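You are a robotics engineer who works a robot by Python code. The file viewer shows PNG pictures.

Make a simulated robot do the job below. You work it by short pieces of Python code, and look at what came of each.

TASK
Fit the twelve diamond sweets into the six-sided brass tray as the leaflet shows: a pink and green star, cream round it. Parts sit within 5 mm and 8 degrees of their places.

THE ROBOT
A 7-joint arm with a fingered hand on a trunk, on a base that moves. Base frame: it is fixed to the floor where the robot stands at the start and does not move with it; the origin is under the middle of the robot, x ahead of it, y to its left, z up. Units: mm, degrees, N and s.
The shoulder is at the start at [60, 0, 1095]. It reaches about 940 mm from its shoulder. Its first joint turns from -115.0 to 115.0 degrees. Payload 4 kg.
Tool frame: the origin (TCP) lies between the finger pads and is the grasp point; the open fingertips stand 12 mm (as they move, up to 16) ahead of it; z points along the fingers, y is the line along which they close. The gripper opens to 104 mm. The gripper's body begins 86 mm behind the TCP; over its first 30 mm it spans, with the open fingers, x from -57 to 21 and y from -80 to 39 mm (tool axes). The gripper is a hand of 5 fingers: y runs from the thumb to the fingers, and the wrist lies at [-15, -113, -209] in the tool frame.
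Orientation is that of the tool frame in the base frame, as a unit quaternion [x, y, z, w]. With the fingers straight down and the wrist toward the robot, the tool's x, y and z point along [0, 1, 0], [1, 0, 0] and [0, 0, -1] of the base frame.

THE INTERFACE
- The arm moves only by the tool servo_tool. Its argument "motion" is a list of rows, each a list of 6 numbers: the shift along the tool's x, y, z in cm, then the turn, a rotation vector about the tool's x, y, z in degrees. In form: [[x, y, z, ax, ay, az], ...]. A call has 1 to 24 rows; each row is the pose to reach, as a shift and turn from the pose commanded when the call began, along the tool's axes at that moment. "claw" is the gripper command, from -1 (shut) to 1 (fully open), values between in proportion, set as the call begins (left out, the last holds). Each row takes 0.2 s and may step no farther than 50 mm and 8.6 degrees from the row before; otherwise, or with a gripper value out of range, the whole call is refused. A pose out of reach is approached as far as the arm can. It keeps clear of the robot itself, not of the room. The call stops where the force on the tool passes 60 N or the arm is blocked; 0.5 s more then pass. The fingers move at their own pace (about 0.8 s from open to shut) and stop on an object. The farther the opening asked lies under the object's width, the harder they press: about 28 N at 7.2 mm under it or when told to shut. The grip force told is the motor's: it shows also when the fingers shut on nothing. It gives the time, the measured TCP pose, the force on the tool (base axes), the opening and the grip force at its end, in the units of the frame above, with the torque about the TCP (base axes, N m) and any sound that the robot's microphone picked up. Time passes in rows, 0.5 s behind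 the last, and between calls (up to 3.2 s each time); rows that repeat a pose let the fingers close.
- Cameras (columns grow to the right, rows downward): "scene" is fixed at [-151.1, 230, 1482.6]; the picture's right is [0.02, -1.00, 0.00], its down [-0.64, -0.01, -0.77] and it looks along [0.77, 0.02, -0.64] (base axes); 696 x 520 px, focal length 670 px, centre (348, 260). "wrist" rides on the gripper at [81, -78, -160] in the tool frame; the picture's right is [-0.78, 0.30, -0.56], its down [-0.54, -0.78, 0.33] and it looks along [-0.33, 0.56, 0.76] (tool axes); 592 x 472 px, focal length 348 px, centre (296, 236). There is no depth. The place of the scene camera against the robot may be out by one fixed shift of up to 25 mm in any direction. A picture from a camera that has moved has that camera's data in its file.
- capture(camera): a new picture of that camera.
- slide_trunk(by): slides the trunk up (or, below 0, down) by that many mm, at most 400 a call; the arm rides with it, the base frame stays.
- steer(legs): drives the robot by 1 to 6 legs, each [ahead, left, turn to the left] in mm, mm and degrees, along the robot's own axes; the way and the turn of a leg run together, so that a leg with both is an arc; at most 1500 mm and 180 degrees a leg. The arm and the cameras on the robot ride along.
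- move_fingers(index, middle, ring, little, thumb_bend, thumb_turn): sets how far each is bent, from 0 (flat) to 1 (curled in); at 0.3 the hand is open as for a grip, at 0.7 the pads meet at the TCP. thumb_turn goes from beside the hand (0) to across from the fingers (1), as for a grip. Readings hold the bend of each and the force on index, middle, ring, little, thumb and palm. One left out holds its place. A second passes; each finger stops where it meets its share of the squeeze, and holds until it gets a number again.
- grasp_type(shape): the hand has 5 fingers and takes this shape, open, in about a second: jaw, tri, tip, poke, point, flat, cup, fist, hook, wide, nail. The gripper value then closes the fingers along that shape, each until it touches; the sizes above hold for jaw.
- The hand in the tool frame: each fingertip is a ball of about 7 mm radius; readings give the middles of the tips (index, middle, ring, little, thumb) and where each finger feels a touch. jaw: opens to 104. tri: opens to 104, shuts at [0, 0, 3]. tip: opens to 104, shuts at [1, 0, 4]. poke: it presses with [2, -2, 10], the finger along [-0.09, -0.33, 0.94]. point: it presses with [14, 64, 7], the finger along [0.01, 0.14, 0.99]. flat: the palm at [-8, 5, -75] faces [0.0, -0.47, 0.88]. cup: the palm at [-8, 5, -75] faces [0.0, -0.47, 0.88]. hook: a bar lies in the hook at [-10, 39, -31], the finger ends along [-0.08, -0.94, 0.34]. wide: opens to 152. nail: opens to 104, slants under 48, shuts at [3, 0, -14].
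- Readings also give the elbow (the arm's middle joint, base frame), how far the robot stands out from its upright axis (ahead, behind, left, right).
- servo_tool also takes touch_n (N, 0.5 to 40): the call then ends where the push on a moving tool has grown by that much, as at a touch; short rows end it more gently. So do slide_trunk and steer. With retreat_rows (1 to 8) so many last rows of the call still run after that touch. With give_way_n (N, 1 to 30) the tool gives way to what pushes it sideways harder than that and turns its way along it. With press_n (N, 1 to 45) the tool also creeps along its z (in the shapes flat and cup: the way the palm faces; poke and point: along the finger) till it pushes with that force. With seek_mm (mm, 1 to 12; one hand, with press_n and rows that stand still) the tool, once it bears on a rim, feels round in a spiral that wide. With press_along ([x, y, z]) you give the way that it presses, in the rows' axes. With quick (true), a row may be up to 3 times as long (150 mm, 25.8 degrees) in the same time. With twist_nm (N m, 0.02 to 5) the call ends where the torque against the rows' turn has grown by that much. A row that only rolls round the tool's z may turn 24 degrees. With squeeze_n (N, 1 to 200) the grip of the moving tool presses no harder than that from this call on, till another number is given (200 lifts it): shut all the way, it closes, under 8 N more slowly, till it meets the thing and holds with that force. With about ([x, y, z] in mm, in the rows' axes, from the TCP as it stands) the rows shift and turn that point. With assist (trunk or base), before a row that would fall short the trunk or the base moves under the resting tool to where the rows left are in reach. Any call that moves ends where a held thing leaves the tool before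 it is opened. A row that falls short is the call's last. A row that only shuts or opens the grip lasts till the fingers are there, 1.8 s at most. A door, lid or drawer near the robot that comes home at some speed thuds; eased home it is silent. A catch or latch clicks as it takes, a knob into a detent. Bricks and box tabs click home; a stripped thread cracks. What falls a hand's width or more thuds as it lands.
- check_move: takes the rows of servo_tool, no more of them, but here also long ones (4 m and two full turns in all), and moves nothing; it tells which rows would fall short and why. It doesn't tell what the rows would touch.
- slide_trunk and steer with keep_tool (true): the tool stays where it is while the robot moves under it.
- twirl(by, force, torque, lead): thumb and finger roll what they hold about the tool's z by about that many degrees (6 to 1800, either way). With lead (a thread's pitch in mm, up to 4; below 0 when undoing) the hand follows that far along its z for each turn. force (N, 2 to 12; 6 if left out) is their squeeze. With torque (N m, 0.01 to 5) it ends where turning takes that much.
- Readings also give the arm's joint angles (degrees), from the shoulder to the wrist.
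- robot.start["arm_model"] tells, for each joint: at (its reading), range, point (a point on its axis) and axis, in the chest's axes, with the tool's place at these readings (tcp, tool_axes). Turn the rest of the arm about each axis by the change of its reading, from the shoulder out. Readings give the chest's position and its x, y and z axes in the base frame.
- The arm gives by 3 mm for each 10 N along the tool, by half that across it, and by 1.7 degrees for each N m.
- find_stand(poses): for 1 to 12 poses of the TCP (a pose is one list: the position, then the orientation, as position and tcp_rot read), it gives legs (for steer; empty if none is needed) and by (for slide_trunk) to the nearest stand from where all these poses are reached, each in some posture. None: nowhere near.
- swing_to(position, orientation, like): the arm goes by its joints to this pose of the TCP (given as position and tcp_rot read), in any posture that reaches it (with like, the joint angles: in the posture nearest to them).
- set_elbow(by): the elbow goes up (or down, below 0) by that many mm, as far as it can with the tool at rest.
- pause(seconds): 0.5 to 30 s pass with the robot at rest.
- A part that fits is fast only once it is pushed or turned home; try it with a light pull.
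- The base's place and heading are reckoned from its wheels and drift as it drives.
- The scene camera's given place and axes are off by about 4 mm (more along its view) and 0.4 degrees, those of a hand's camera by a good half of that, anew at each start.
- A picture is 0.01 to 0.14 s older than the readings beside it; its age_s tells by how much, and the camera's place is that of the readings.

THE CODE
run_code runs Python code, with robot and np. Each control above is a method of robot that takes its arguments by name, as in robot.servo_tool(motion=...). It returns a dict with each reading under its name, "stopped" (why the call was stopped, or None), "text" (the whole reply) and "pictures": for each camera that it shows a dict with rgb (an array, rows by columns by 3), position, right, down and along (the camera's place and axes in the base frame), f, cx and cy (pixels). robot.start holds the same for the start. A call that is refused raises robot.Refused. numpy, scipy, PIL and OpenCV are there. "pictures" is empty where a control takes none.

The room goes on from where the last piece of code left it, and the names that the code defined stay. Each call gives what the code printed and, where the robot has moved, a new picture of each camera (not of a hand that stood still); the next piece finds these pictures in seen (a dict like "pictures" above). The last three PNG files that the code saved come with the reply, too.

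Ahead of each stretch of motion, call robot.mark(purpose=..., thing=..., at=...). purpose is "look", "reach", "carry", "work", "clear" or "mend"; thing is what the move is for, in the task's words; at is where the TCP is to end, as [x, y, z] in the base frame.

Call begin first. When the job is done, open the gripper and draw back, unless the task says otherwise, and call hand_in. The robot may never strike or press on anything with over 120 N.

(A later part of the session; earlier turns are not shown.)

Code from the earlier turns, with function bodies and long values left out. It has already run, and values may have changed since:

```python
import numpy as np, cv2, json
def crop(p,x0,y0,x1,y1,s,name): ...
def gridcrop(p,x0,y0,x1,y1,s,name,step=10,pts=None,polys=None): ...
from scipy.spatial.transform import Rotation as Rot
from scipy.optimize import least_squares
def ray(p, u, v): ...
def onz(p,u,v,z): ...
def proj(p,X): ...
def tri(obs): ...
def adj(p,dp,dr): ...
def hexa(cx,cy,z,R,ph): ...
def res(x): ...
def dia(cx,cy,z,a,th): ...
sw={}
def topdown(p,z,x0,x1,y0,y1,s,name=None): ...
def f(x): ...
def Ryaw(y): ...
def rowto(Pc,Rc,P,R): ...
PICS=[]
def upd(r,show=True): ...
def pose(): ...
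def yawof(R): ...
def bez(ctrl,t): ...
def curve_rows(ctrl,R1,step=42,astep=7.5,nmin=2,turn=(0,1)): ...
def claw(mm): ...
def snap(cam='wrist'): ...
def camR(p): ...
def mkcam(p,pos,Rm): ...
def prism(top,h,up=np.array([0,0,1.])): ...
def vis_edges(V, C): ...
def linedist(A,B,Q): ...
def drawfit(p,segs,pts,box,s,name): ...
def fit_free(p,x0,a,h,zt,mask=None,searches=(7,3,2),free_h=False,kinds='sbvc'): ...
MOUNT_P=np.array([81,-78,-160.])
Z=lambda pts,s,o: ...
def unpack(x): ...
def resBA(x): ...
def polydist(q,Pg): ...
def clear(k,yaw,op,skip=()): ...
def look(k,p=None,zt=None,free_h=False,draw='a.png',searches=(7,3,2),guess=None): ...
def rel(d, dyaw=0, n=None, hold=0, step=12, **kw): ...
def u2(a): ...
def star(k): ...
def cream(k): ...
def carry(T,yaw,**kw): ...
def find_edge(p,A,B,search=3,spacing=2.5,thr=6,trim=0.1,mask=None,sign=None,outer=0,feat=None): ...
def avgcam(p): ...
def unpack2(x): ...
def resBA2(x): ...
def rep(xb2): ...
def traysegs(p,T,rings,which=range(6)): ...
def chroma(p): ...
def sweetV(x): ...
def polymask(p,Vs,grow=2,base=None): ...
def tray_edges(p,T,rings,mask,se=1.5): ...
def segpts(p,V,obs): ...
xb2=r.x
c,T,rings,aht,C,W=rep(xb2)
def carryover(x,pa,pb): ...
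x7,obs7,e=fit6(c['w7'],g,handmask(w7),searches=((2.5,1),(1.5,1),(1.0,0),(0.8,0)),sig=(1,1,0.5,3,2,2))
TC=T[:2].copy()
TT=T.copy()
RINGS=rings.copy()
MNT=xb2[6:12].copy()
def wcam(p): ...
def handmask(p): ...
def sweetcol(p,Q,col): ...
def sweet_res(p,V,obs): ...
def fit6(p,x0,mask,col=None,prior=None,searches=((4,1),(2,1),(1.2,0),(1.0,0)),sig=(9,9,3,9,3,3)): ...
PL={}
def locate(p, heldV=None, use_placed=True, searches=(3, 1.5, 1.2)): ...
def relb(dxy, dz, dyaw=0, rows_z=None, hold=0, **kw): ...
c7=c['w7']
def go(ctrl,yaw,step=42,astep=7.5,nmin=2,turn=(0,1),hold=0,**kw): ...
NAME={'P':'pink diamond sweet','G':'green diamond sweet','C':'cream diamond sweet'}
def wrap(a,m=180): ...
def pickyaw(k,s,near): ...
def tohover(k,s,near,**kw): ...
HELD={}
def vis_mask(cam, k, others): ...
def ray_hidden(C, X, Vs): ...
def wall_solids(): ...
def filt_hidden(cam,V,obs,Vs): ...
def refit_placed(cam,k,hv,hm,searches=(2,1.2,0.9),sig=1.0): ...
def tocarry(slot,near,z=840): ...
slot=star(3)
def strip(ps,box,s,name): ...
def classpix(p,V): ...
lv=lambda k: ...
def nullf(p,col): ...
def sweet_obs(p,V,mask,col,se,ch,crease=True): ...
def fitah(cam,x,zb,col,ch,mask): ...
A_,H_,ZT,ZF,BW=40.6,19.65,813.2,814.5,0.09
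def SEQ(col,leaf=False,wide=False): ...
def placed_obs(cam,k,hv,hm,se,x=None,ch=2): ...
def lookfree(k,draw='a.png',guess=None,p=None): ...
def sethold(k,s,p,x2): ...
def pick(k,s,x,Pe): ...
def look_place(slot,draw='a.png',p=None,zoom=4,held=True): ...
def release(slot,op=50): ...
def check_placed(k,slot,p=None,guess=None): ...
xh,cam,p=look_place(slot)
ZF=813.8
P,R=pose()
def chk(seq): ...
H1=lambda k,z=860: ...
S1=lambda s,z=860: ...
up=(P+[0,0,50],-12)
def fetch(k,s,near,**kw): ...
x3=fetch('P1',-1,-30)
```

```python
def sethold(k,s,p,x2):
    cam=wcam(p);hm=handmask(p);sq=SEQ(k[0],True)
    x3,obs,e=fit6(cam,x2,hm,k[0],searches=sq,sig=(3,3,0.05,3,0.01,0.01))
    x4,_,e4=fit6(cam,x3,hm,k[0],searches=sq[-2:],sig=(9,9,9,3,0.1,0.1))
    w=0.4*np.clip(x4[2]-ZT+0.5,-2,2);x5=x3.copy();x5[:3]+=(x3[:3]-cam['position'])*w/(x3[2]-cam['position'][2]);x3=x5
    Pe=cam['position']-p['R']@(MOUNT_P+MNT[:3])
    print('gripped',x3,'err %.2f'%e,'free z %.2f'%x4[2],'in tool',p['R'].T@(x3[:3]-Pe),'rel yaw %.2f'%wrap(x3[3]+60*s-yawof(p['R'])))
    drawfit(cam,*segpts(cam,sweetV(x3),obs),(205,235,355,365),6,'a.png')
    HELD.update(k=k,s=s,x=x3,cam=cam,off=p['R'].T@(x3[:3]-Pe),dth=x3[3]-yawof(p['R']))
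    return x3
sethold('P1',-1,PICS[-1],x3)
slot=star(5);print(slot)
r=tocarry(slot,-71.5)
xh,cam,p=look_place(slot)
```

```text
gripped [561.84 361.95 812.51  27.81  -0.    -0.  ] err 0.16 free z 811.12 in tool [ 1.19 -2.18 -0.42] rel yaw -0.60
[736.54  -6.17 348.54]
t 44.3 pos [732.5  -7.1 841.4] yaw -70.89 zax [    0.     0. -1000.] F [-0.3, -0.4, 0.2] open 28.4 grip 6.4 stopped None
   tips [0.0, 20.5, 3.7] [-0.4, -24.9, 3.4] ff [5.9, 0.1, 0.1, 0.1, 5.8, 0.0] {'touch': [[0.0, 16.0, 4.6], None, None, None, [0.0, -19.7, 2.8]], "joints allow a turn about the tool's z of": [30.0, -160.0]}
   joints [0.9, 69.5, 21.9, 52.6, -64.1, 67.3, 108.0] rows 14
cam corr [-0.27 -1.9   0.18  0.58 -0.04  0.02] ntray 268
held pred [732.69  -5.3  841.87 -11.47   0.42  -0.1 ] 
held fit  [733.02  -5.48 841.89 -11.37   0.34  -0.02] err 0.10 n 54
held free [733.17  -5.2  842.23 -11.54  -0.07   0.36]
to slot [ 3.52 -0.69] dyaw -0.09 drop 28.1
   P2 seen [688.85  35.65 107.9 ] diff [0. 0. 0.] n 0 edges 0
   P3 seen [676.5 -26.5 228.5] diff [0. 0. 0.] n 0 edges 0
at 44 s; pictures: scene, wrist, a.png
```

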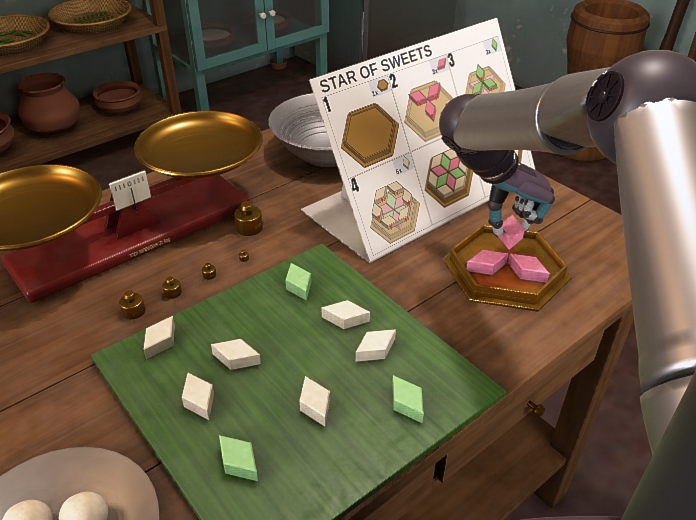

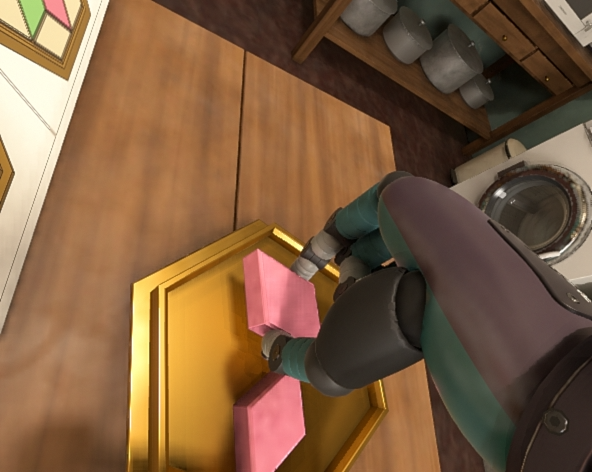

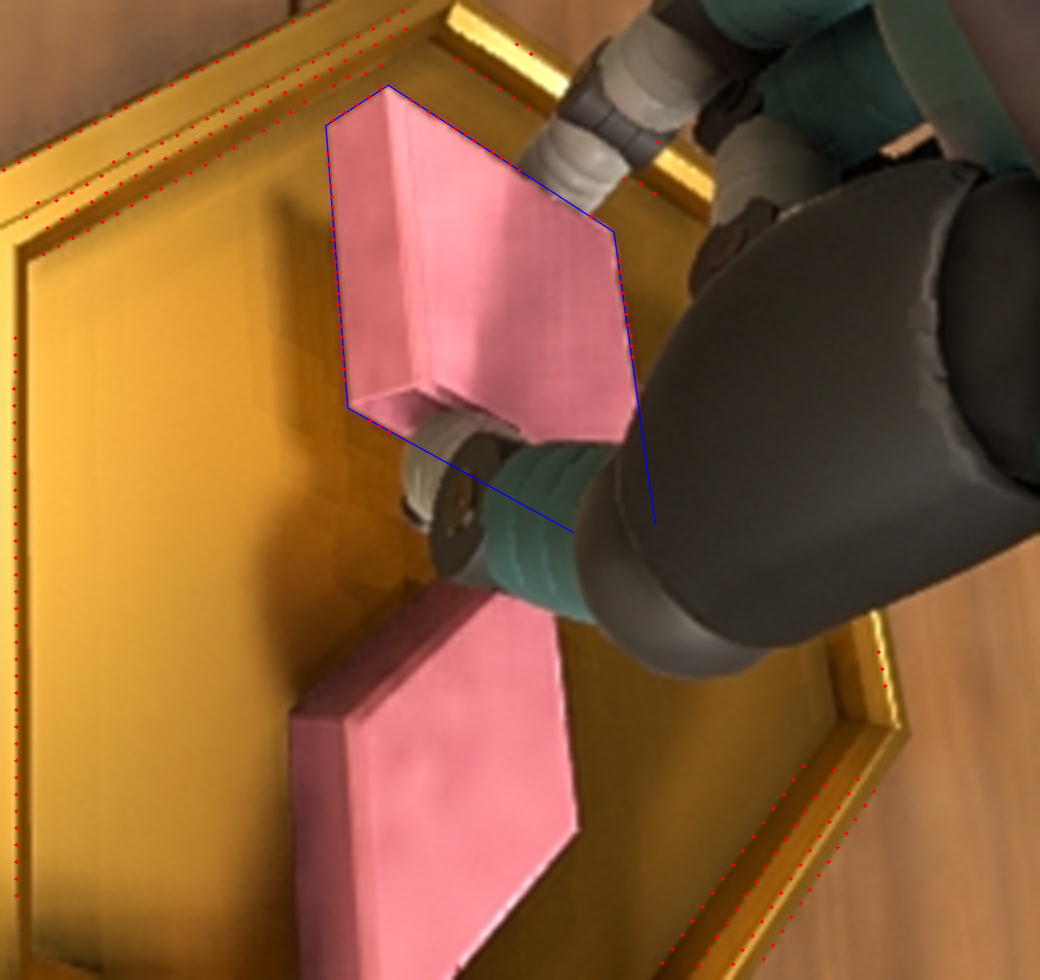

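```python
def edge_score_img(p):
    if 'em' not in p:
        im=cv2.GaussianBlur(p['rgb'].astype(np.float32),(0,0),0.7)
        gx=cv2.Sobel(im,cv2.CV_32F,1,0)/8;gy=cv2.Sobel(im,cv2.CV_32F,0,1)/8;p['em']=(gx,gy)
    return p['em']
def coarse(p,c0,heldV,rng=5,st=0.5):
    gx,gy=edge_score_img(p);hm=polymask(c0,[] if heldV is None else[heldV(c0)],4,handmask(p))
    X=[];D=[];Wt=[];solids=[sweetV(v) for v in PL.values()];ws=wall_solids()
    for k in range(6):
        H=hexa(TT[0],TT[1],RINGS[k,1],RINGS[k,0],TT[2])
        for i in range(6):
            a,b=H[i],H[(i+1)%6];q=a+np.linspace(.08,.92,16)[:,None]*(b-a)
            hid=ray_hidden(c0['position'],q,solids)|ray_hidden(c0['position'],q+(c0['position']-q)/np.linalg.norm(c0['position']-q,axis=1,keepdims=True)*3.5,ws)
            X+=list(q[~hid]);D+=[(b-a)/np.linalg.norm(b-a)]*int((~hid).sum());Wt+=[1]*int((~hid).sum())
    for n,V in enumerate(solids):
        for i,j,k in vis_edges(V,c0['position']):
            if k=='v': continue
            q=V[i]+np.linspace(.1,.9,12)[:,None]*(V[j]-V[i]);hid=ray_hidden(c0['position'],q,solids[:n]+solids[n+1:]+ws)
            X+=list(q[~hid]);D+=[(V[j]-V[i])/np.linalg.norm(V[j]-V[i])]*int((~hid).sum());Wt+=[1.5]*int((~hid).sum())
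    X=np.array(X);D=np.array(D);Wt=np.array(Wt);uv=proj(c0,X);ok=(uv[:,0]>12)&(uv[:,0]<580)&(uv[:,1]>12)&(uv[:,1]<460)
    X,D,Wt,uv=X[ok],D[ok],Wt[ok],uv[ok];ok=hm[uv[:,1].astype(int),uv[:,0].astype(int)]==0;X,D,Wt,uv=X[ok],D[ok],Wt[ok],uv[ok]
    e=proj(c0,X+D)-uv;e/=np.linalg.norm(e,axis=1,keepdims=True);nn=np.c_[-e[:,1],e[:,0]];res=[]
    for dz in(-2,0,2):
      for dx in np.arange(-rng,rng+.01,st):
        for dy in np.arange(-rng,rng+.01,st):
            q=(proj(c0,X-[dx,dy,dz])-0.5).astype(np.float32)
            a=cv2.remap(gx,q[:,:1],q[:,1:],cv2.INTER_LINEAR)[:,0];b=cv2.remap(gy,q[:,:1],q[:,1:],cv2.INTER_LINEAR)[:,0]
            g=np.linalg.norm(a*nn[:,:1]+b*nn[:,1:],axis=1);res.append((np.average(np.sqrt(np.minimum(g,40)),weights=Wt),dx,dy,dz))
    res.sort(reverse=True);return np.array(res)
def locate(p,heldV=None,use_placed=True,searches=(1.5,1.2,1.2)):
    c0=wcam(p);hm=handmask(p);cr=coarse(p,c0,heldV);d=np.r_[cr[0,1:],0,0,0];cam=adj(c0,d[:3],d[3:])
    for se in searches:
        hv=[] if heldV is None else [heldV(cam)]
        m=polymask(cam,hv+[sweetV(v) for v in PL.values()],3,hm)
        te=tray_edges(cam,TT,RINGS,m,se);so={}
        if use_placed:
            for k in (PL if use_placed is True else use_placed): so[k]=placed_obs(cam,k,hv,hm,se)
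        HX=[hexa(TT[0],TT[1],rg[1],rg[0],TT[2]) for rg in RINGS]
        def f(y):
            q=adj(c0,y[:3],y[3:]);o=[]
            for (k,i),Q in te.items():
                uv=proj(q,HX[k][[i,(i+1)%6]]);o.append(linedist(uv[0],uv[1],Q)*(0.7 if k in(2,3,5) else 0.4))
            for k,obs in so.items(): o.append(sweet_res(q,sweetV(PL[k]),obs)*0.7)
            o=np.concatenate(o);o=np.sign(o)*np.sqrt(2*0.16*(np.sqrt(1+o*o/0.16)-1))
            return np.r_[o,y[:3]/2.0,y[3:]/0.15]
        r=least_squares(f,d);d=r.x;cam=adj(c0,d[:3],d[3:])
    return cam,d,te,so
p=PICS[-1];hx=lambda q:sweetV(carryover(HELD['x'],HELD['cam'],q))
print(coarse(p,wcam(p),hx,rng=7)[:6]);print(p['R'].T@(p['position']-p['P']))
xh,cam,p=look_place(slot,p=p)
drawfit(cam,traysegs(cam,TT,RINGS,[0,1,3,4,5]),[],(120,205,400,472),4,'b.png')
```

```text
[[ 4.68  0.5   1.   -2.  ]
 [ 4.68  1.    2.    0.  ]
 [ 4.68  0.5   2.    0.  ]
 [ 4.67  0.5   1.5  -2.  ]
 [ 4.65  0.5   1.5   0.  ]
 [ 4.65  1.    1.5   0.  ]]
[  81.12  -78.04 -161.2 ]
cam corr [ 0.25  1.49 -0.6   0.08 -0.01 -0.01] ntray 360
held pred [733.09  -3.28 841.96 -11.5   -0.08  -0.08] 
held fit  [733.42  -3.46 841.97 -11.4   -0.16   0.01] err 0.10 n 54
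held free [733.57  -3.18 842.31 -11.57  -0.57   0.38]
to slot [ 3.12 -2.71] dyaw -0.06 drop 28.2
   P2 seen [688.46  35.22 106.75] diff [-0.39 -0.43 -1.15] n 40 edges 2
   P3 seen [676.5 -26.5 228.5] diff [0. 0. 0.] n 0 edges 0
at 44 s; pictures: a.png, b.png
```

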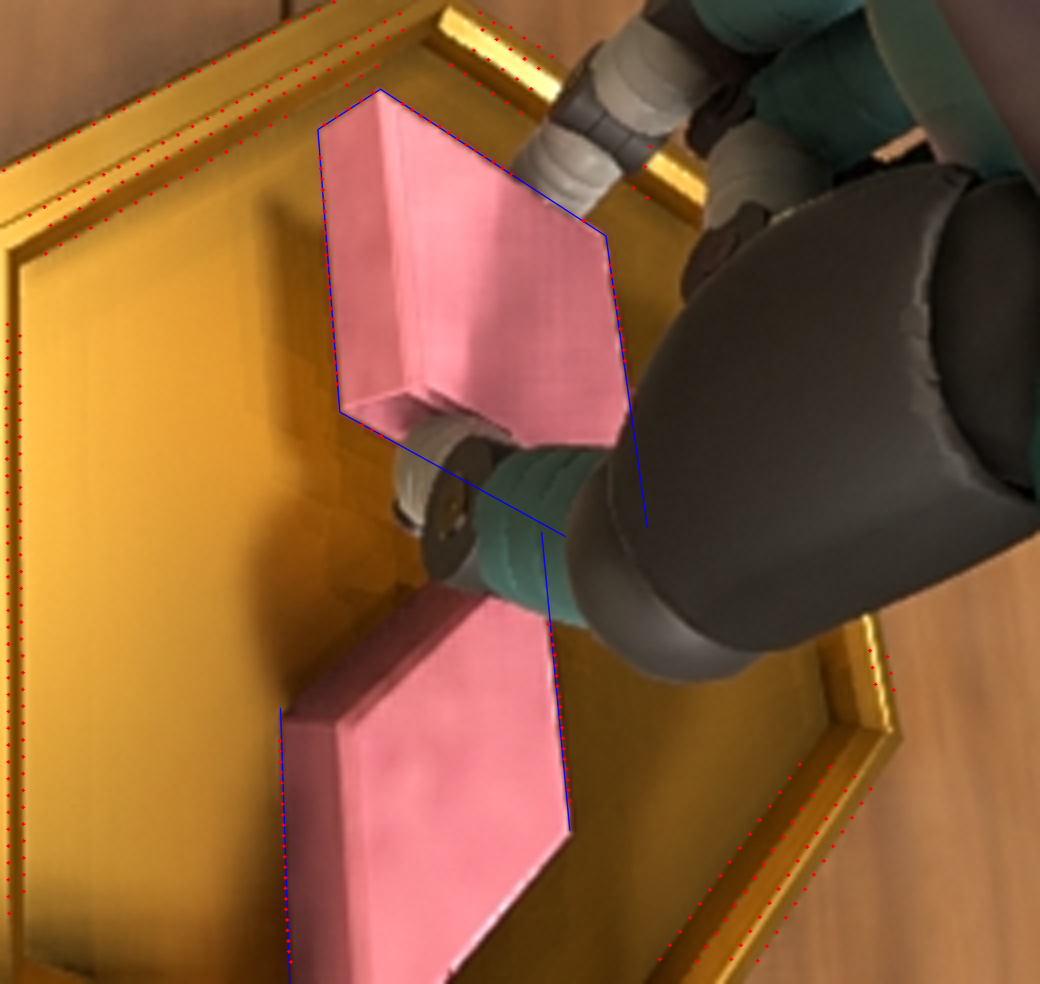

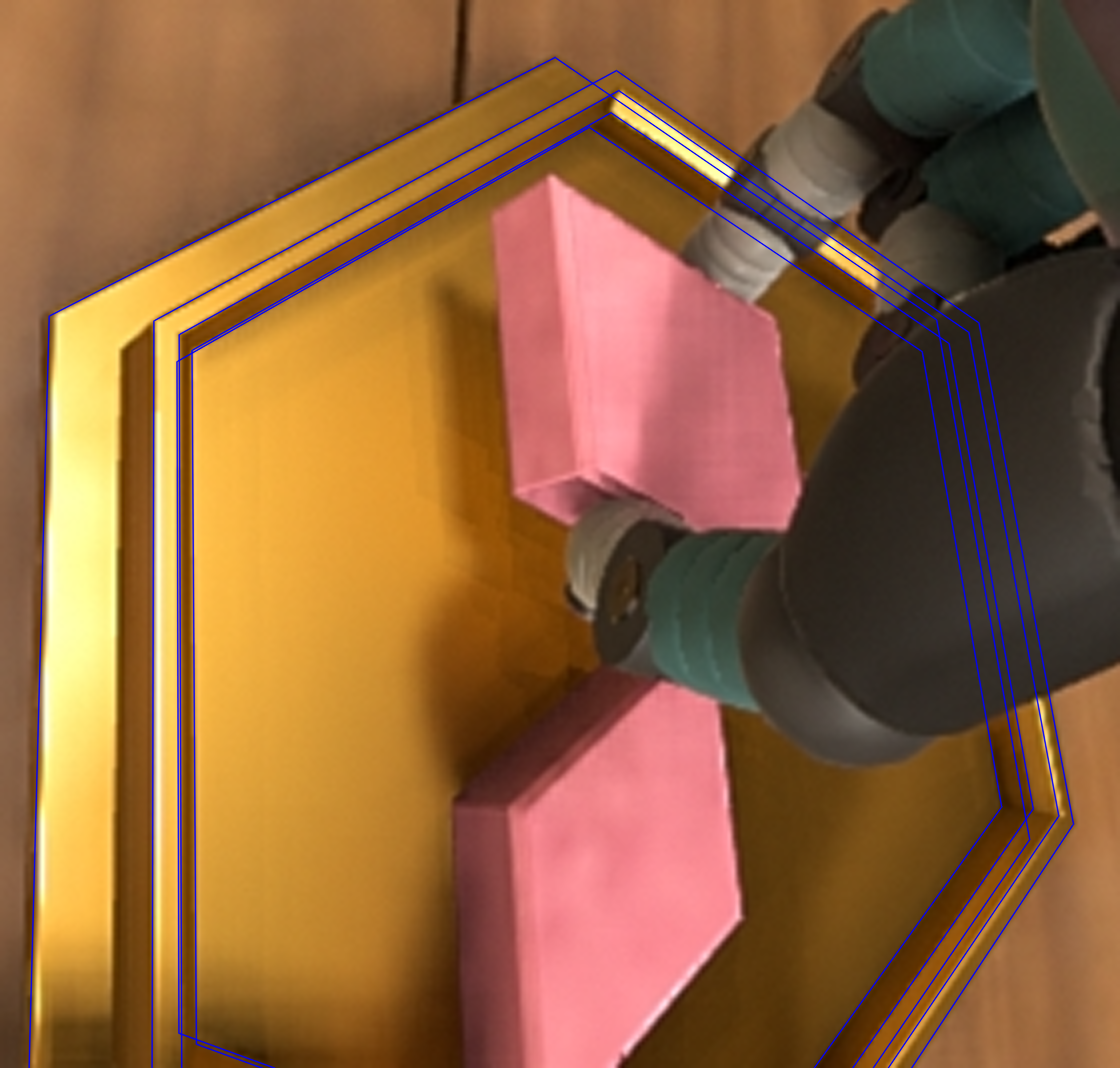

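```python
hm=handmask(p)
y,ob=refit_placed(cam,'P2',[sweetV(xh)],hm,searches=(5,3,1.5,1.1),sig=3);print(y,[(k,len(Q),np.median(sweet_res(cam,sweetV(y),[(i,j,k,Q)])).round(2)) for i,j,k,Q in ob])
V=sweetV(PL['P2']);uv=proj(cam,V)
drawfit(cam,[(uv[i],uv[j]) for i,j,k in vis_edges(V,cam['position'])],segpts(cam,sweetV(y),ob)[1],(220,350,320,472),8,'a.png')
sp=snap('scene');scB=adj(sp,xb2[:3],xb2[3:6])
segs=traysegs(scB,TT,RINGS,[0]);
for k in PL:
    V=sweetV(PL[k]);uv=proj(scB,V);segs+=[(uv[i],uv[j]) for i,j,kk in vis_edges(V,scB['position'])]
drawfit(scB,segs,[],(440,200,580,315),8,'b.png')
```

```text
[687.48  36.11 813.8  106.84   0.     0.  ] [('b', 21, np.float64(0.21)), ('s', 18, np.float64(0.35)), ('s', 11, np.float64(-0.11))]
at 44 s; pictures: a.png, b.png
```

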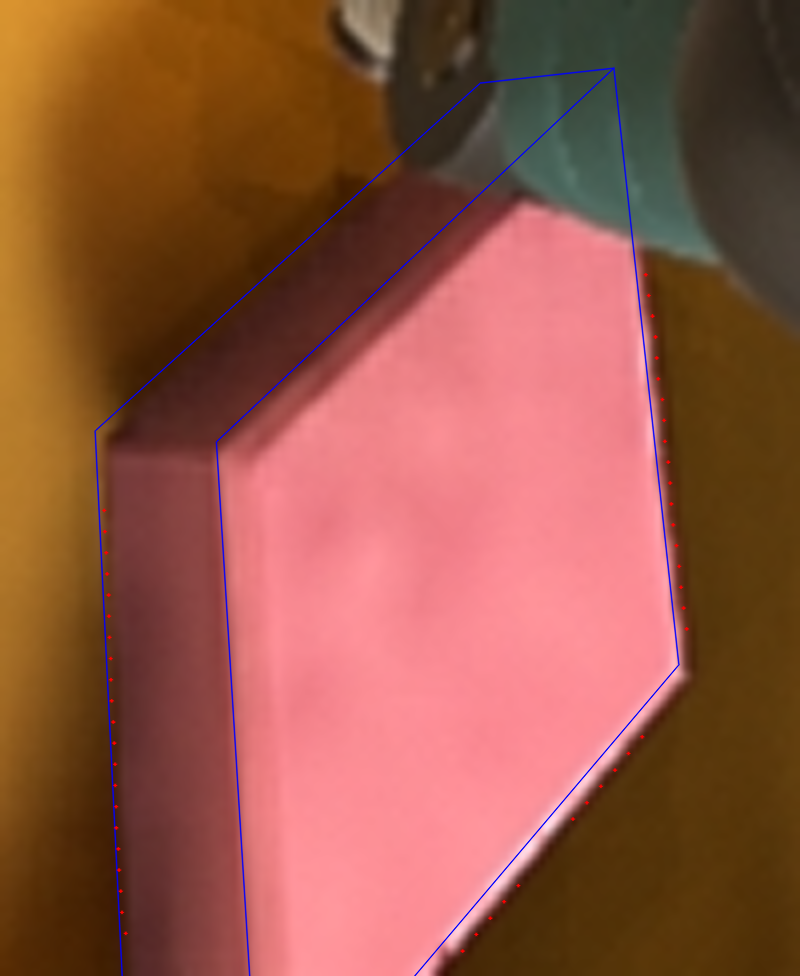

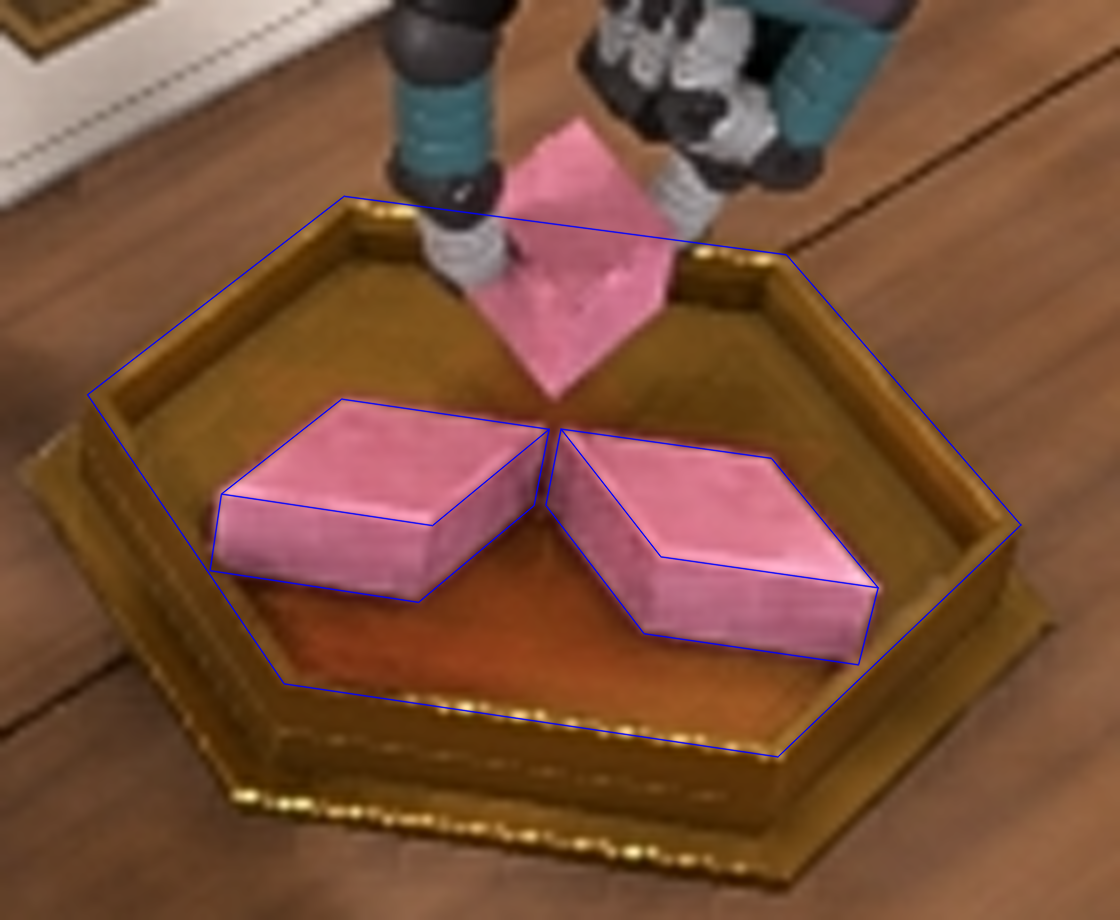

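```python
for i,q in enumerate(PICS): print(i,q['P'],round(yawof(q['R']),1),q['tips'][0][1].round(1))
```

```text
0 [ 476.   -67.7 1033.8] -0.0 58.8
1 [491.2 125.  871.3] -13.4 33.4
2 [489.3 124.6 823. ] -14.5 33.4
3 [487.2 124.1 840.6] -14.6 33.4
4 [466.7 156.5 836.2] -71.8 31.2
5 [467.3 155.6 811.4] -71.9 31.2
6 [467.  155.6 811. ] -71.8 21.1
7 [690.   32.4 838.1] -11.6 21.1
8 [688.7  33.8 812.1] -11.6 21.1
9 [688.7  33.7 812.2] -11.6 31.8
10 [320.3 256.8 837.8] -6.3 31.8
11 [319.6 256.1 812.8] -7.2 31.8
12 [319.5 256.2 812.7] -7.2 21.6
13 [677.3 -24.5 840.8] -11.4 21.6
14 [678.3 -28.5 813. ] -11.9 21.6
15 [676.5 -27.3 814. ] -12.3 21.6
16 [676.6 -26.9 814.3] -12.3 32.3
17 [565.4 362.5 840. ] -31.6 32.3
18 [563.2 358.9 811.6] -31.6 32.3
19 [562.9 358.8 811.3] -31.6 20.5
20 [732.5  -7.1 841.4] -70.9 20.5
at 44 s; pictures: none, as the robot has not moved
```

```python
def tray_BA(items,freeT=True,verbose=True):
    # items: list of (picture, located cam, held vertices or None, names visible)
    ks=sorted({k for it in items for k in it[3]});data=[];PLall=dict(PL)
    for p,cam,hv,vis in items:
        hm=handmask(p);hv=[] if hv is None else[hv]
        PL.clear();PL.update({k:PLall[k] for k in vis})
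        m=polymask(cam,hv+[sweetV(v) for v in PL.values()],3,hm);te=tray_edges(cam,TT,RINGS,m,1.3);so={}
        for k in vis:
            y,ob=refit_placed(cam,k,hv,hm,searches=(3.5,2,1.3),sig=2)
            so[k]=placed_obs(cam,k,hv,hm,1.5,y)
        data.append((wcam(p),cam,te,so))
    PL.clear();PL.update(PLall)
    n=len(items)
    def un(x): return x[:3],x[3:15].reshape(6,2),x[15],x[16:16+3*len(ks)].reshape(-1,3),x[16+3*len(ks):].reshape(n,6)
    def f(x):
        T,rg,zf,W,D=un(x);HX=[hexa(T[0],T[1],r_[1],r_[0],T[2]) for r_ in rg];o=[]
        for (c0,cam,te,so),d in zip(data,D):
            q=adj(c0,d[:3],d[3:])
            for (k,i),Q in te.items():
                uv=proj(q,HX[k][[i,(i+1)%6]]);o.append(linedist(uv[0],uv[1],Q)*(0.7 if k in(2,3,5) else 0.4))
            for k,ob in so.items():
                v=W[ks.index(k)];o.append(sweet_res(q,sweetV(np.array([v[0],v[1],zf,v[2],0,0])),ob))
        o=np.concatenate(o);o=np.sign(o)*np.sqrt(2*0.16*(np.sqrt(1+o*o/0.16)-1))
        return np.r_[o,(D[:,:3]/1.5).ravel(),(D[:,3:]/0.2).ravel(),(rg[4,1]-rg[0,1])*10,(rg[1,1]-rg[2,1])*2,(rg[3,0]-rg[5,0])*10,(rg[0,0]-rg[2,0])*1,((rg-RINGS)/3).ravel()]
    x0=np.r_[TT,RINGS.ravel(),ZF,np.array([PL[k][[0,1,3]] for k in ks]).ravel(),np.array([np.r_[cam['position']-c0['position'],np.degrees(Rot.from_matrix(camR(cam)@camR(c0).T).as_rotvec())] for c0,cam,_,_ in data]).ravel()]
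    r=least_squares(f,x0);T,rg,zf,W,D=un(r.x);sd=np.sqrt(np.diag(np.linalg.inv(r.jac.T@r.jac)))
    print('T',T,'zf %.2f'%zf,'cost',r.cost.round(1));print(rg.T);print(dict(zip(ks,W)));print(D)
    return T,rg,zf,dict(zip(ks,W)),[adj(d_[0],d[:3],d[3:]) for d_,d in zip(data,D)]
items=[];PLall=dict(PL)
for i,vis,hv in[(7,[],lambda q:sweetV(carryover(x7,c7,q))),(9,['P2'],None),(13,['P2'],'h'),(15,['P2'],'h'),(16,['P2','P3'],None),(17,['P2','P3'],None),(20,['P2'],'h')]:
    if hv=='h': hv=hx
    PL.clear();PL.update({k:PLall[k] for k in vis})
    cm=locate(PICS[i],hv,use_placed=False)[0];items.append((PICS[i],cm,None if hv is None else hv(cm),vis))
PL.clear();PL.update(PLall)
for i in(0,2,4): 
    PL.clear();items.append((PICS[i],c['w%d'%i],None,[]))
PL.update(PLall)
T2,rg2,zf2,W2,cams2=tray_BA(items)
```

```text
T [700.7    0.66  78.47] zf 815.00 cost 63.6
[[ 91.09 102.12  91.1   84.38  87.46  84.34]
 [805.51 784.43 784.93 794.18 805.45 802.04]]
{'P2': array([688.26,  35.57, 107.82]), 'P3': array([675.9 , -26.34, 228.51])}
[[ 0.03 -0.96  0.76  0.04  0.01 -0.  ]
 [-0.28 -0.52 -0.08  0.   -0.02  0.  ]
 [ 0.84  0.07 -0.34  0.08  0.05 -0.1 ]
 [-0.75  0.38 -0.13 -0.03  0.09  0.02]
 [-0.84  0.33 -0.2  -0.01  0.06  0.02]
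 [-0.04  0.09  0.17 -0.06 -0.02 -0.  ]
 [ 0.43  0.77 -0.53  0.14  0.05 -0.02]
 [ 0.29  0.3   0.07  0.02 -0.01  0.03]
 [ 0.02 -0.23  0.25 -0.06 -0.06  0.01]
 [ 0.28 -0.24 -0.3   0.05 -0.01  0.02]]
at 44 s; pictures: none, as the robot has not moved
```

```python
TT=T2.copy();RINGS=rg2.copy();ZF=float(zf2);TC=TT[:2].copy();TPH=TT[2]
for k,v in W2.items(): PL[k]=np.array([v[0],v[1],ZF,v[2],0,0])
ZT=813.9;GZ=-0.5
def sethold(k,s,p,x2):
    cam=wcam(p);hm=handmask(p);sq=SEQ(k[0],True);x2=np.array(x2);x2[2]=ZT
    x3,obs,e=fit6(cam,x2,hm,k[0],searches=sq,sig=(3,3,0.05,3,0.01,0.01))
    x4,_,e4=fit6(cam,x3,hm,k[0],searches=sq[-2:],sig=(9,9,9,3,0.1,0.1))
    w=0.1+0.2*np.clip(x4[2]-(812.2 if s<0 else 813.7),-2,2);x5=x3.copy();x5[:3]+=(x3[:3]-cam['position'])*w/(x3[2]-cam['position'][2]);x3=x5
    Pe=cam['position']-p['R']@(MOUNT_P+MNT[:3])
    print('gripped',x3,'err %.2f'%e,'free z %.2f'%x4[2],'in tool',p['R'].T@(x3[:3]-Pe),'rel yaw %.2f'%wrap(x3[3]+60*s-yawof(p['R'])))
    drawfit(cam,*segpts(cam,sweetV(x3),obs),(205,235,355,365),6,'a.png')
    HELD.update(k=k,s=s,x=x3,cam=cam,off=p['R'].T@(x3[:3]-Pe),dth=x3[3]-yawof(p['R']))
    return x3
sethold('P1',-1,PICS[19],HELD['x'])
slot=star(5);print(slot)
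xh,cam,p=look_place(slot,p=PICS[20])
r=relb(slot[:2]-xh[:2],-(xh[2]-ZF-0.8),wrap(slot[2]-xh[3]),[0.2,0.4,0.6,0.78,0.88,0.95,1],touch_n=2,hold=1)
xh,cam,p=look_place(slot)
```

```text
gripped [561.42 362.76 813.77  27.64  -0.    -0.  ] err 0.18 free z 811.12 in tool [ 1.66 -2.96 -1.69] rel yaw -0.77
[736.42  -6.63 348.47]
cam corr [ 0.09  1.1  -0.3   0.09 -0.04 -0.01] ntray 369
held pred [733.19  -2.75 843.48 -11.68  -0.07  -0.11] 
held fit  [733.48  -3.   843.43 -11.52  -0.28  -0.07] err 0.13 n 55
held free [733.48  -3.5  842.61 -11.56  -0.61   0.32]
to slot [ 2.94 -3.63] dyaw -0.01 drop 28.4
   P2 seen [688.01  35.93 107.23] diff [-0.25  0.36 -0.59] n 50 edges 3
   P3 seen [675.9  -26.34 228.51] diff [0. 0. 0.] n 0 edges 0
t 46.6 pos [736.2 -11.6 813.2] yaw -70.89 zax [    0.     0. -1000.] F [0.6, 0.7, 0.6] open 28.3 grip 5.7 stopped stopped in row 8: the force on the tool changed by as much as was asked; the commanded pose now lies on the row's line, as far along as the tool got
   tips [0.0, 20.5, 3.7] [-0.4, -24.9, 3.0] ff [6.4, 0.0, 0.1, 0.0, 6.5, 0.1] {'touch': [[0.2, 16.4, 3.5], None, None, None, [-0.9, -18.9, 3.5]], "joints allow a turn about the tool's z of": [30.0, -150.0], 'stopped in row 8': "the force on the tool changed by as much as was asked; the commanded pose now lies on the row's line, as far along as the tool got"}
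cam corr [-0.04  0.93  0.96  0.04 -0.04 -0.01] ntray 350
held pred [737.38  -6.65 816.7  -11.67  -0.1   -0.14] 
held fit  [737.28  -7.62 816.64 -10.28  -0.36  -0.12] err 0.18 n 54
held free [737.26  -8.21 815.69 -10.44  -0.45   0.37]
to slot [-0.86  0.99] dyaw -1.25 drop 1.6
   P2 seen [688.21  35.7  107.45] diff [-0.06  0.13 -0.37] n 35 edges 3
   P3 seen [675.82 -26.32 228.55] diff [-0.08  0.02  0.04] n 2 edges 1
at 47 s; pictures: scene, wrist, a.png
```

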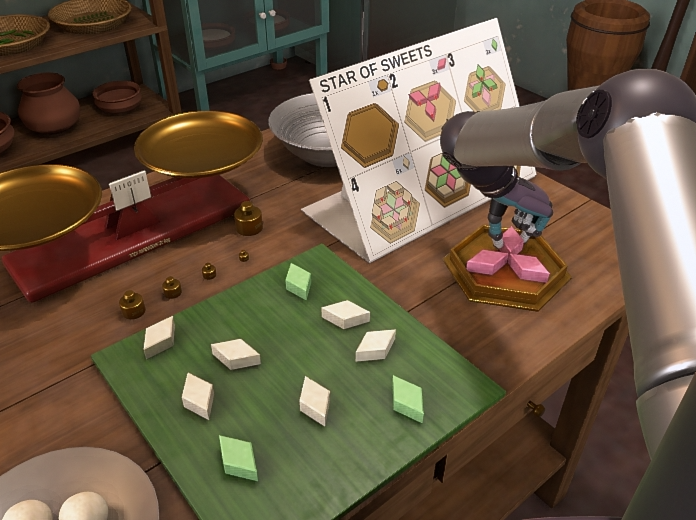

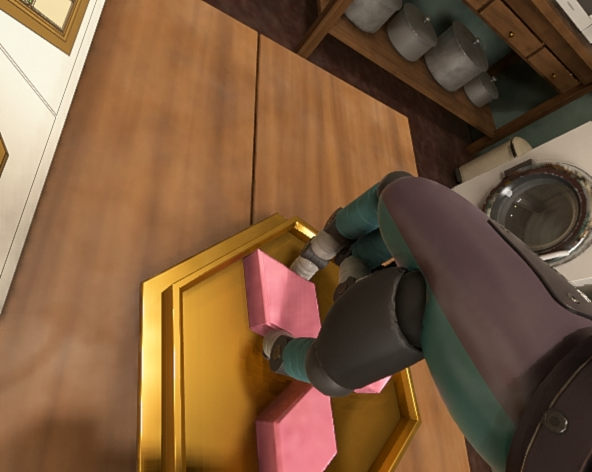

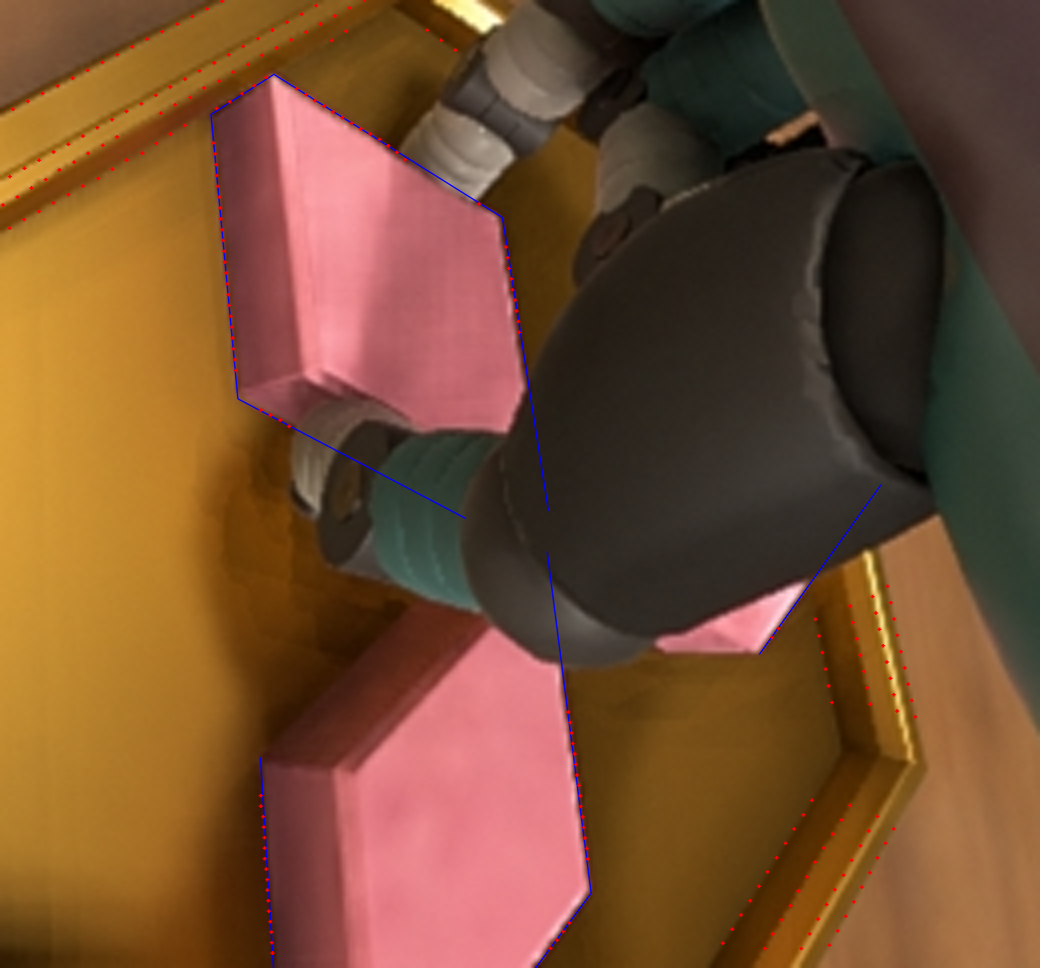

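```python
sp=snap('scene');scB=adj(sp,xb2[:3],xb2[3:6])
def scene_obs(cam,k,x,others,se=1.2,mask=None):
    V=sweetV(x);uv=proj(cam,V);obs=[]
    for i,j,kk in vis_edges(V,cam['position']):
        if kk in'cv': continue
        Q,t,w=find_edge(cam,uv[i],uv[j],se,spacing=1.5,mask=mask,feat=nullf(cam,k[0]),thr=4)
        if len(Q): obs.append((i,j,kk,Q))
    return filt_hidden(cam,V,obs,others+wall_solids())
sm=np.zeros((520,696),np.uint8)
Tt=p['tips']@p['R'].T+p['P'];uvt=proj(scB,Tt)
for i in(0,4): cv2.line(sm,tuple(int(a) for a in uvt[i]),(int(uvt[i][0]),int(uvt[i][1])-25),1,12)
allx=dict(PL);allx['P1']=xh.copy()
so={k:scene_obs(scB,k,v,[sweetV(w) for j,w in allx.items() if j!=k],1.5,sm) for k,v in allx.items()}
wob=sweet_obs(cam,sweetV(xh),handmask(p),'P',1.3,2)
def f(y):
    q=adj(scB,np.r_[y[6:8],0],np.zeros(3))
    return np.concatenate([sweet_res(q,sweetV(PL[k]),so[k]) for k in PL]+[sweet_res(q,sweetV(y[:6]),so['P1']),sweet_res(cam,sweetV(y[:6]),wob)*0.5,y[4:6]*0.5,y[6:8]*0.1])
r=least_squares(f,np.r_[xh,0,0],loss='soft_l1',f_scale=0.2);print(r.x,np.sqrt(np.diag(np.linalg.inv(r.jac.T@r.jac)))*0.3)
q=adj(scB,np.r_[r.x[6:8],0],np.zeros(3));allx['P1']=r.x[:6];s_=[];p_=[]
for k,v in allx.items(): a,b=segpts(q,sweetV(v),so[k]);s_+=a;p_+=b
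drawfit(q,s_,p_,(455,210,565,295),11,'a.png')
strip([PICS[20],PICS[21]],(235,240,330,345),7,'b.png')
```

```text
[737.21  -8.55 815.26 -10.61   0.02   0.69   0.87  -0.75] [0.24 0.22 0.28 0.55 0.51 0.94 0.17 0.19]
at 47 s; pictures: a.png, b.png
```

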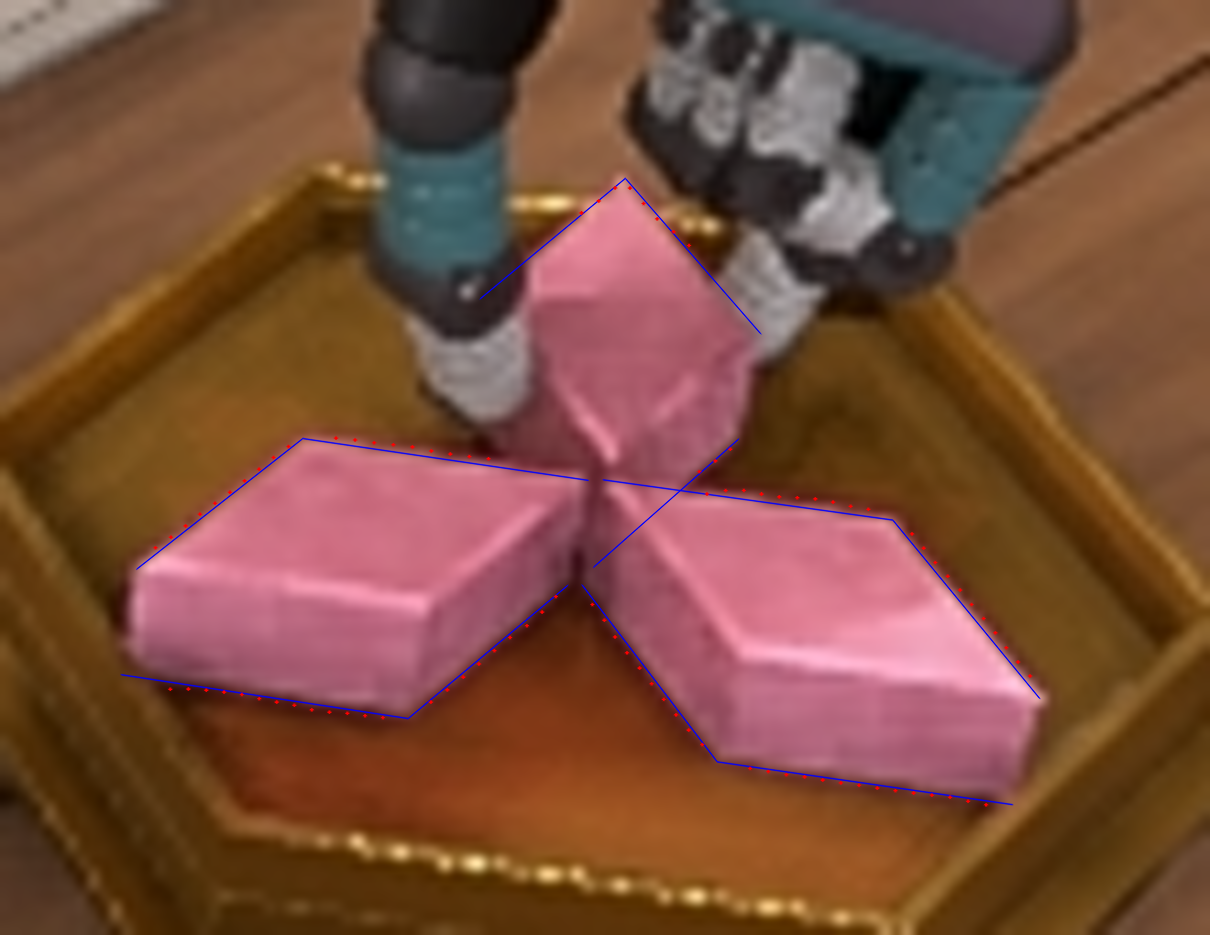

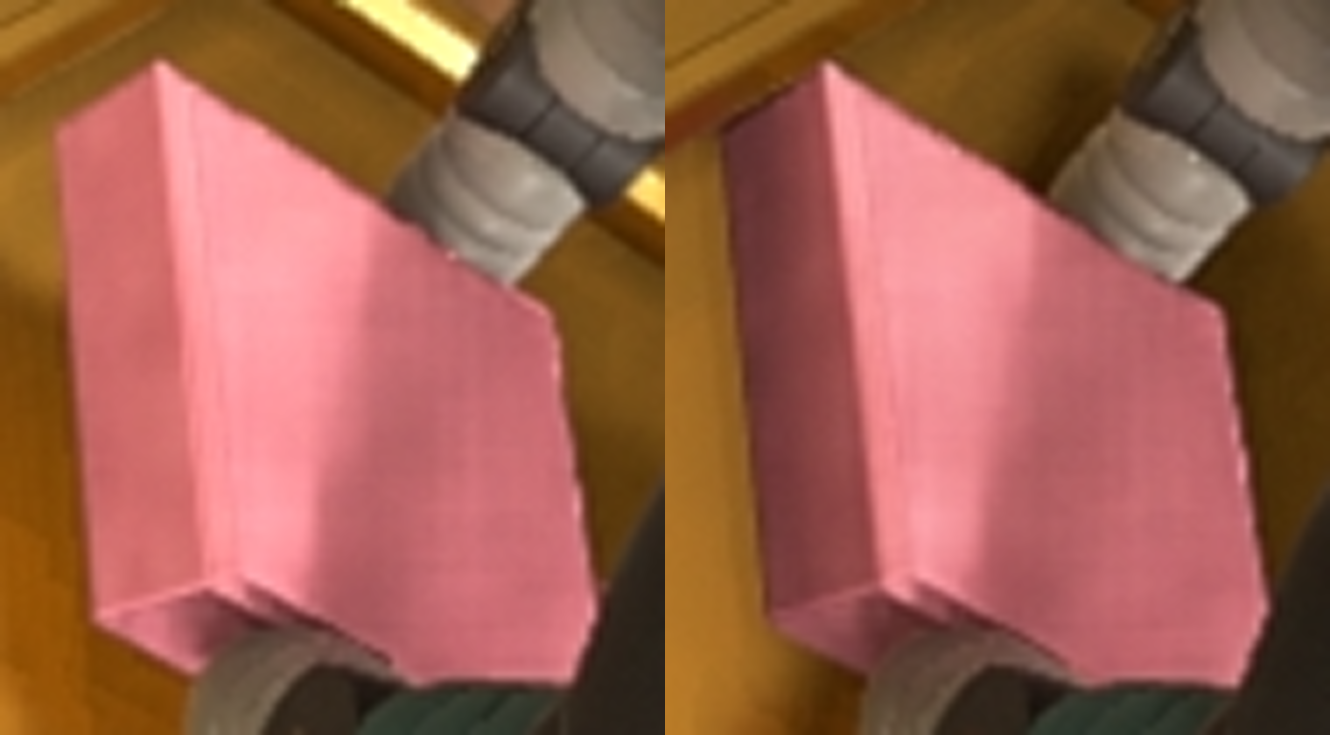

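```python
HELD.update(x=r.x[:6].copy(),cam=cam)
r=relb([-0.8,1.8],0.3,-0.9,[1],hold=2)
xh,cam,p=look_place(slot)
```

```text
t 47.5 pos [735.6  -8.8 814.4] yaw -71.81 zax [    0.    -2. -1000.] F [-0.4, -0.5, -0.2] open 28.2 grip 6.1 stopped None
   tips [0.0, 20.5, 3.7] [-0.4, -24.9, 3.0] ff [6.4, 0.1, 0.0, 0.0, 6.4, 0.1] {'mean force': [0.12, -0.21, -0.01], 'touch': [[0.1, 16.4, 4.3], None, None, None, [-0.4, -19.0, 2.6]], "joints allow a turn about the tool's z of": [30.0, -150.0]}
cam corr [ 0.26  0.65  0.87  0.06 -0.07  0.04] ntray 375
held pred [735.98  -5.9  815.38 -11.5    0.03   0.79] 
held fit  [735.99  -5.86 815.39 -11.41   0.07   0.8 ] err 0.06 n 54
held free [736.03  -5.79 815.54 -11.5    0.22   0.95]
to slot [ 0.43 -0.78] dyaw -0.12 drop 0.4
   P2 seen [688.2   35.78 107.54] diff [-0.06  0.22 -0.28] n 39 edges 3
   P3 seen [675.9  -26.34 228.51] diff [0. 0. 0.] n 0 edges 0
at 48 s; pictures: scene, wrist, a.png
```

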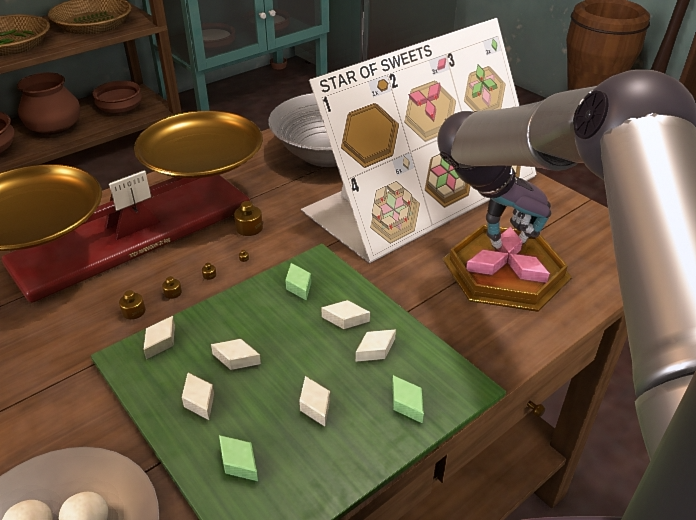

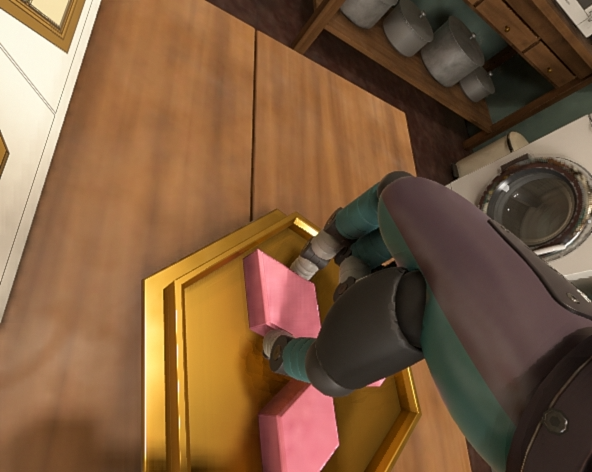

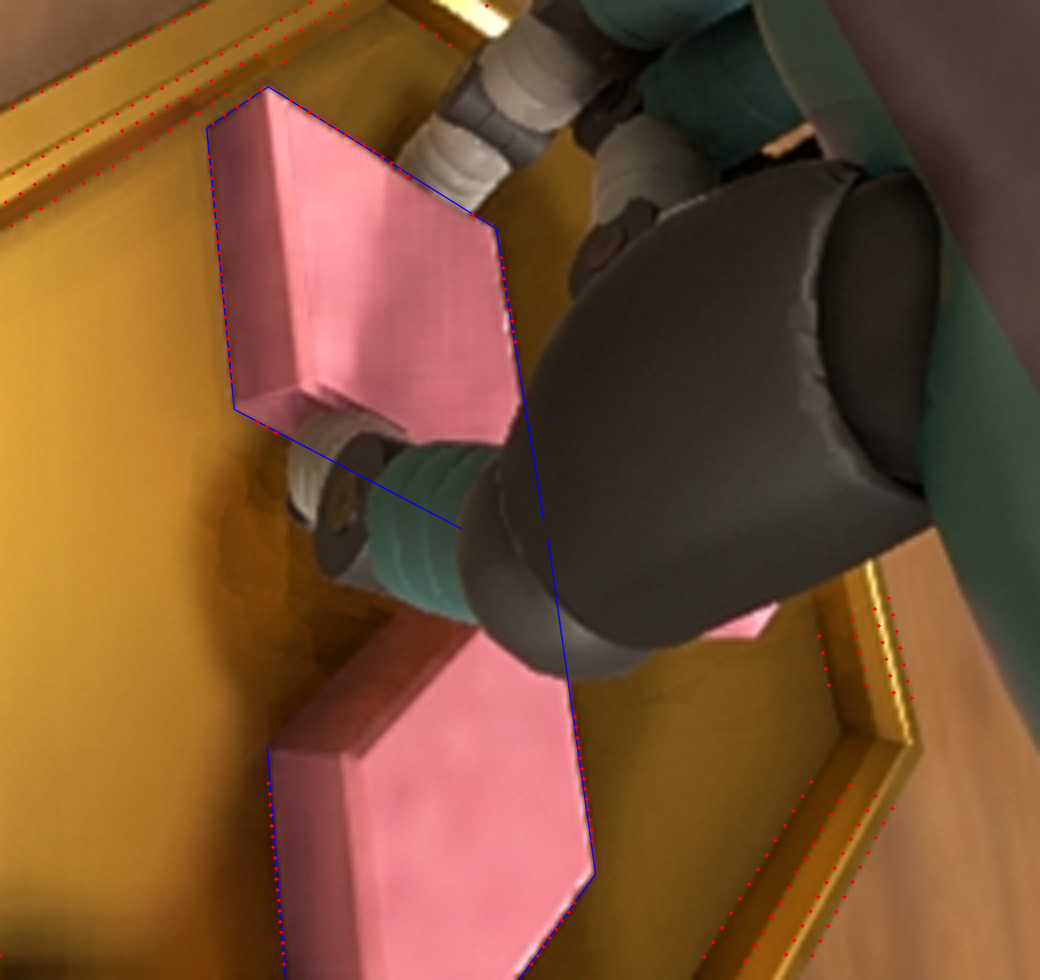

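```python
cam=release(slot)
r=tohover('G2',-1,-30)
x,e,n,cam,Pe=lookfree('G2')
```

```text
t 48.9 pos [735.7  -9.2 814.5] yaw -71.81 zax [    0.    -2. -1000.] F [0.1, 0.5, 1.1] open 50.2 grip 0.1 stopped None
   tips [0.4, 31.6, 3.9] [-0.3, -32.9, 3.3] ff [0.0, 0.1, 0.0, 0.0, 0.0, 0.0] {'mean force': [-0.17, 0.25, 0.17], "joints allow a turn about the tool's z of": [30.0, -150.0]}
cam corr [ 0.37  0.66  0.78  0.04 -0.06  0.02]
   P2 seen [688.21  35.74 107.25] diff [-0.05  0.18 -0.57] n 39 edges 3 err 0.16
   P3 seen [675.9  -26.34 228.51] diff [0. 0. 0.] n 0 edges 0 err 0.00
   P1 seen [735.81  -6.41 349.18] diff [-0.61  0.22  0.71] n 57 edges 4 err 0.10
G2 yaw -29.4 clear [(np.float64(55.9), 'C2'), (np.float64(78.9), 'C6')]
t 51.8 pos [415.7 174.6 838.1] yaw -29.33 zax [    2.     4. -1000.] F [0.6, 0.0, -0.3] open 49.8 grip 0.0 stopped None
   tips [0.4, 31.6, 3.9] [-0.3, -32.9, 3.3] ff [0.0, 0.0, 0.1, 0.0, 0.1, 0.0] {"joints allow a turn about the tool's z of": [170.0, -360.0]}
   joints [-16.7, 40.6, 27.4, 123.6, -92.1, 50.2, 148.2] rows 13
G2 fit [415.6  175.21 813.89  29.09] err 0.15 n 89 moved [-1.42  1.71] TCP [415.26 174.64 837.58] in tool [ 0.56  0.01 23.69]
at 52 s; pictures: scene, wrist, b.png, a.png
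```

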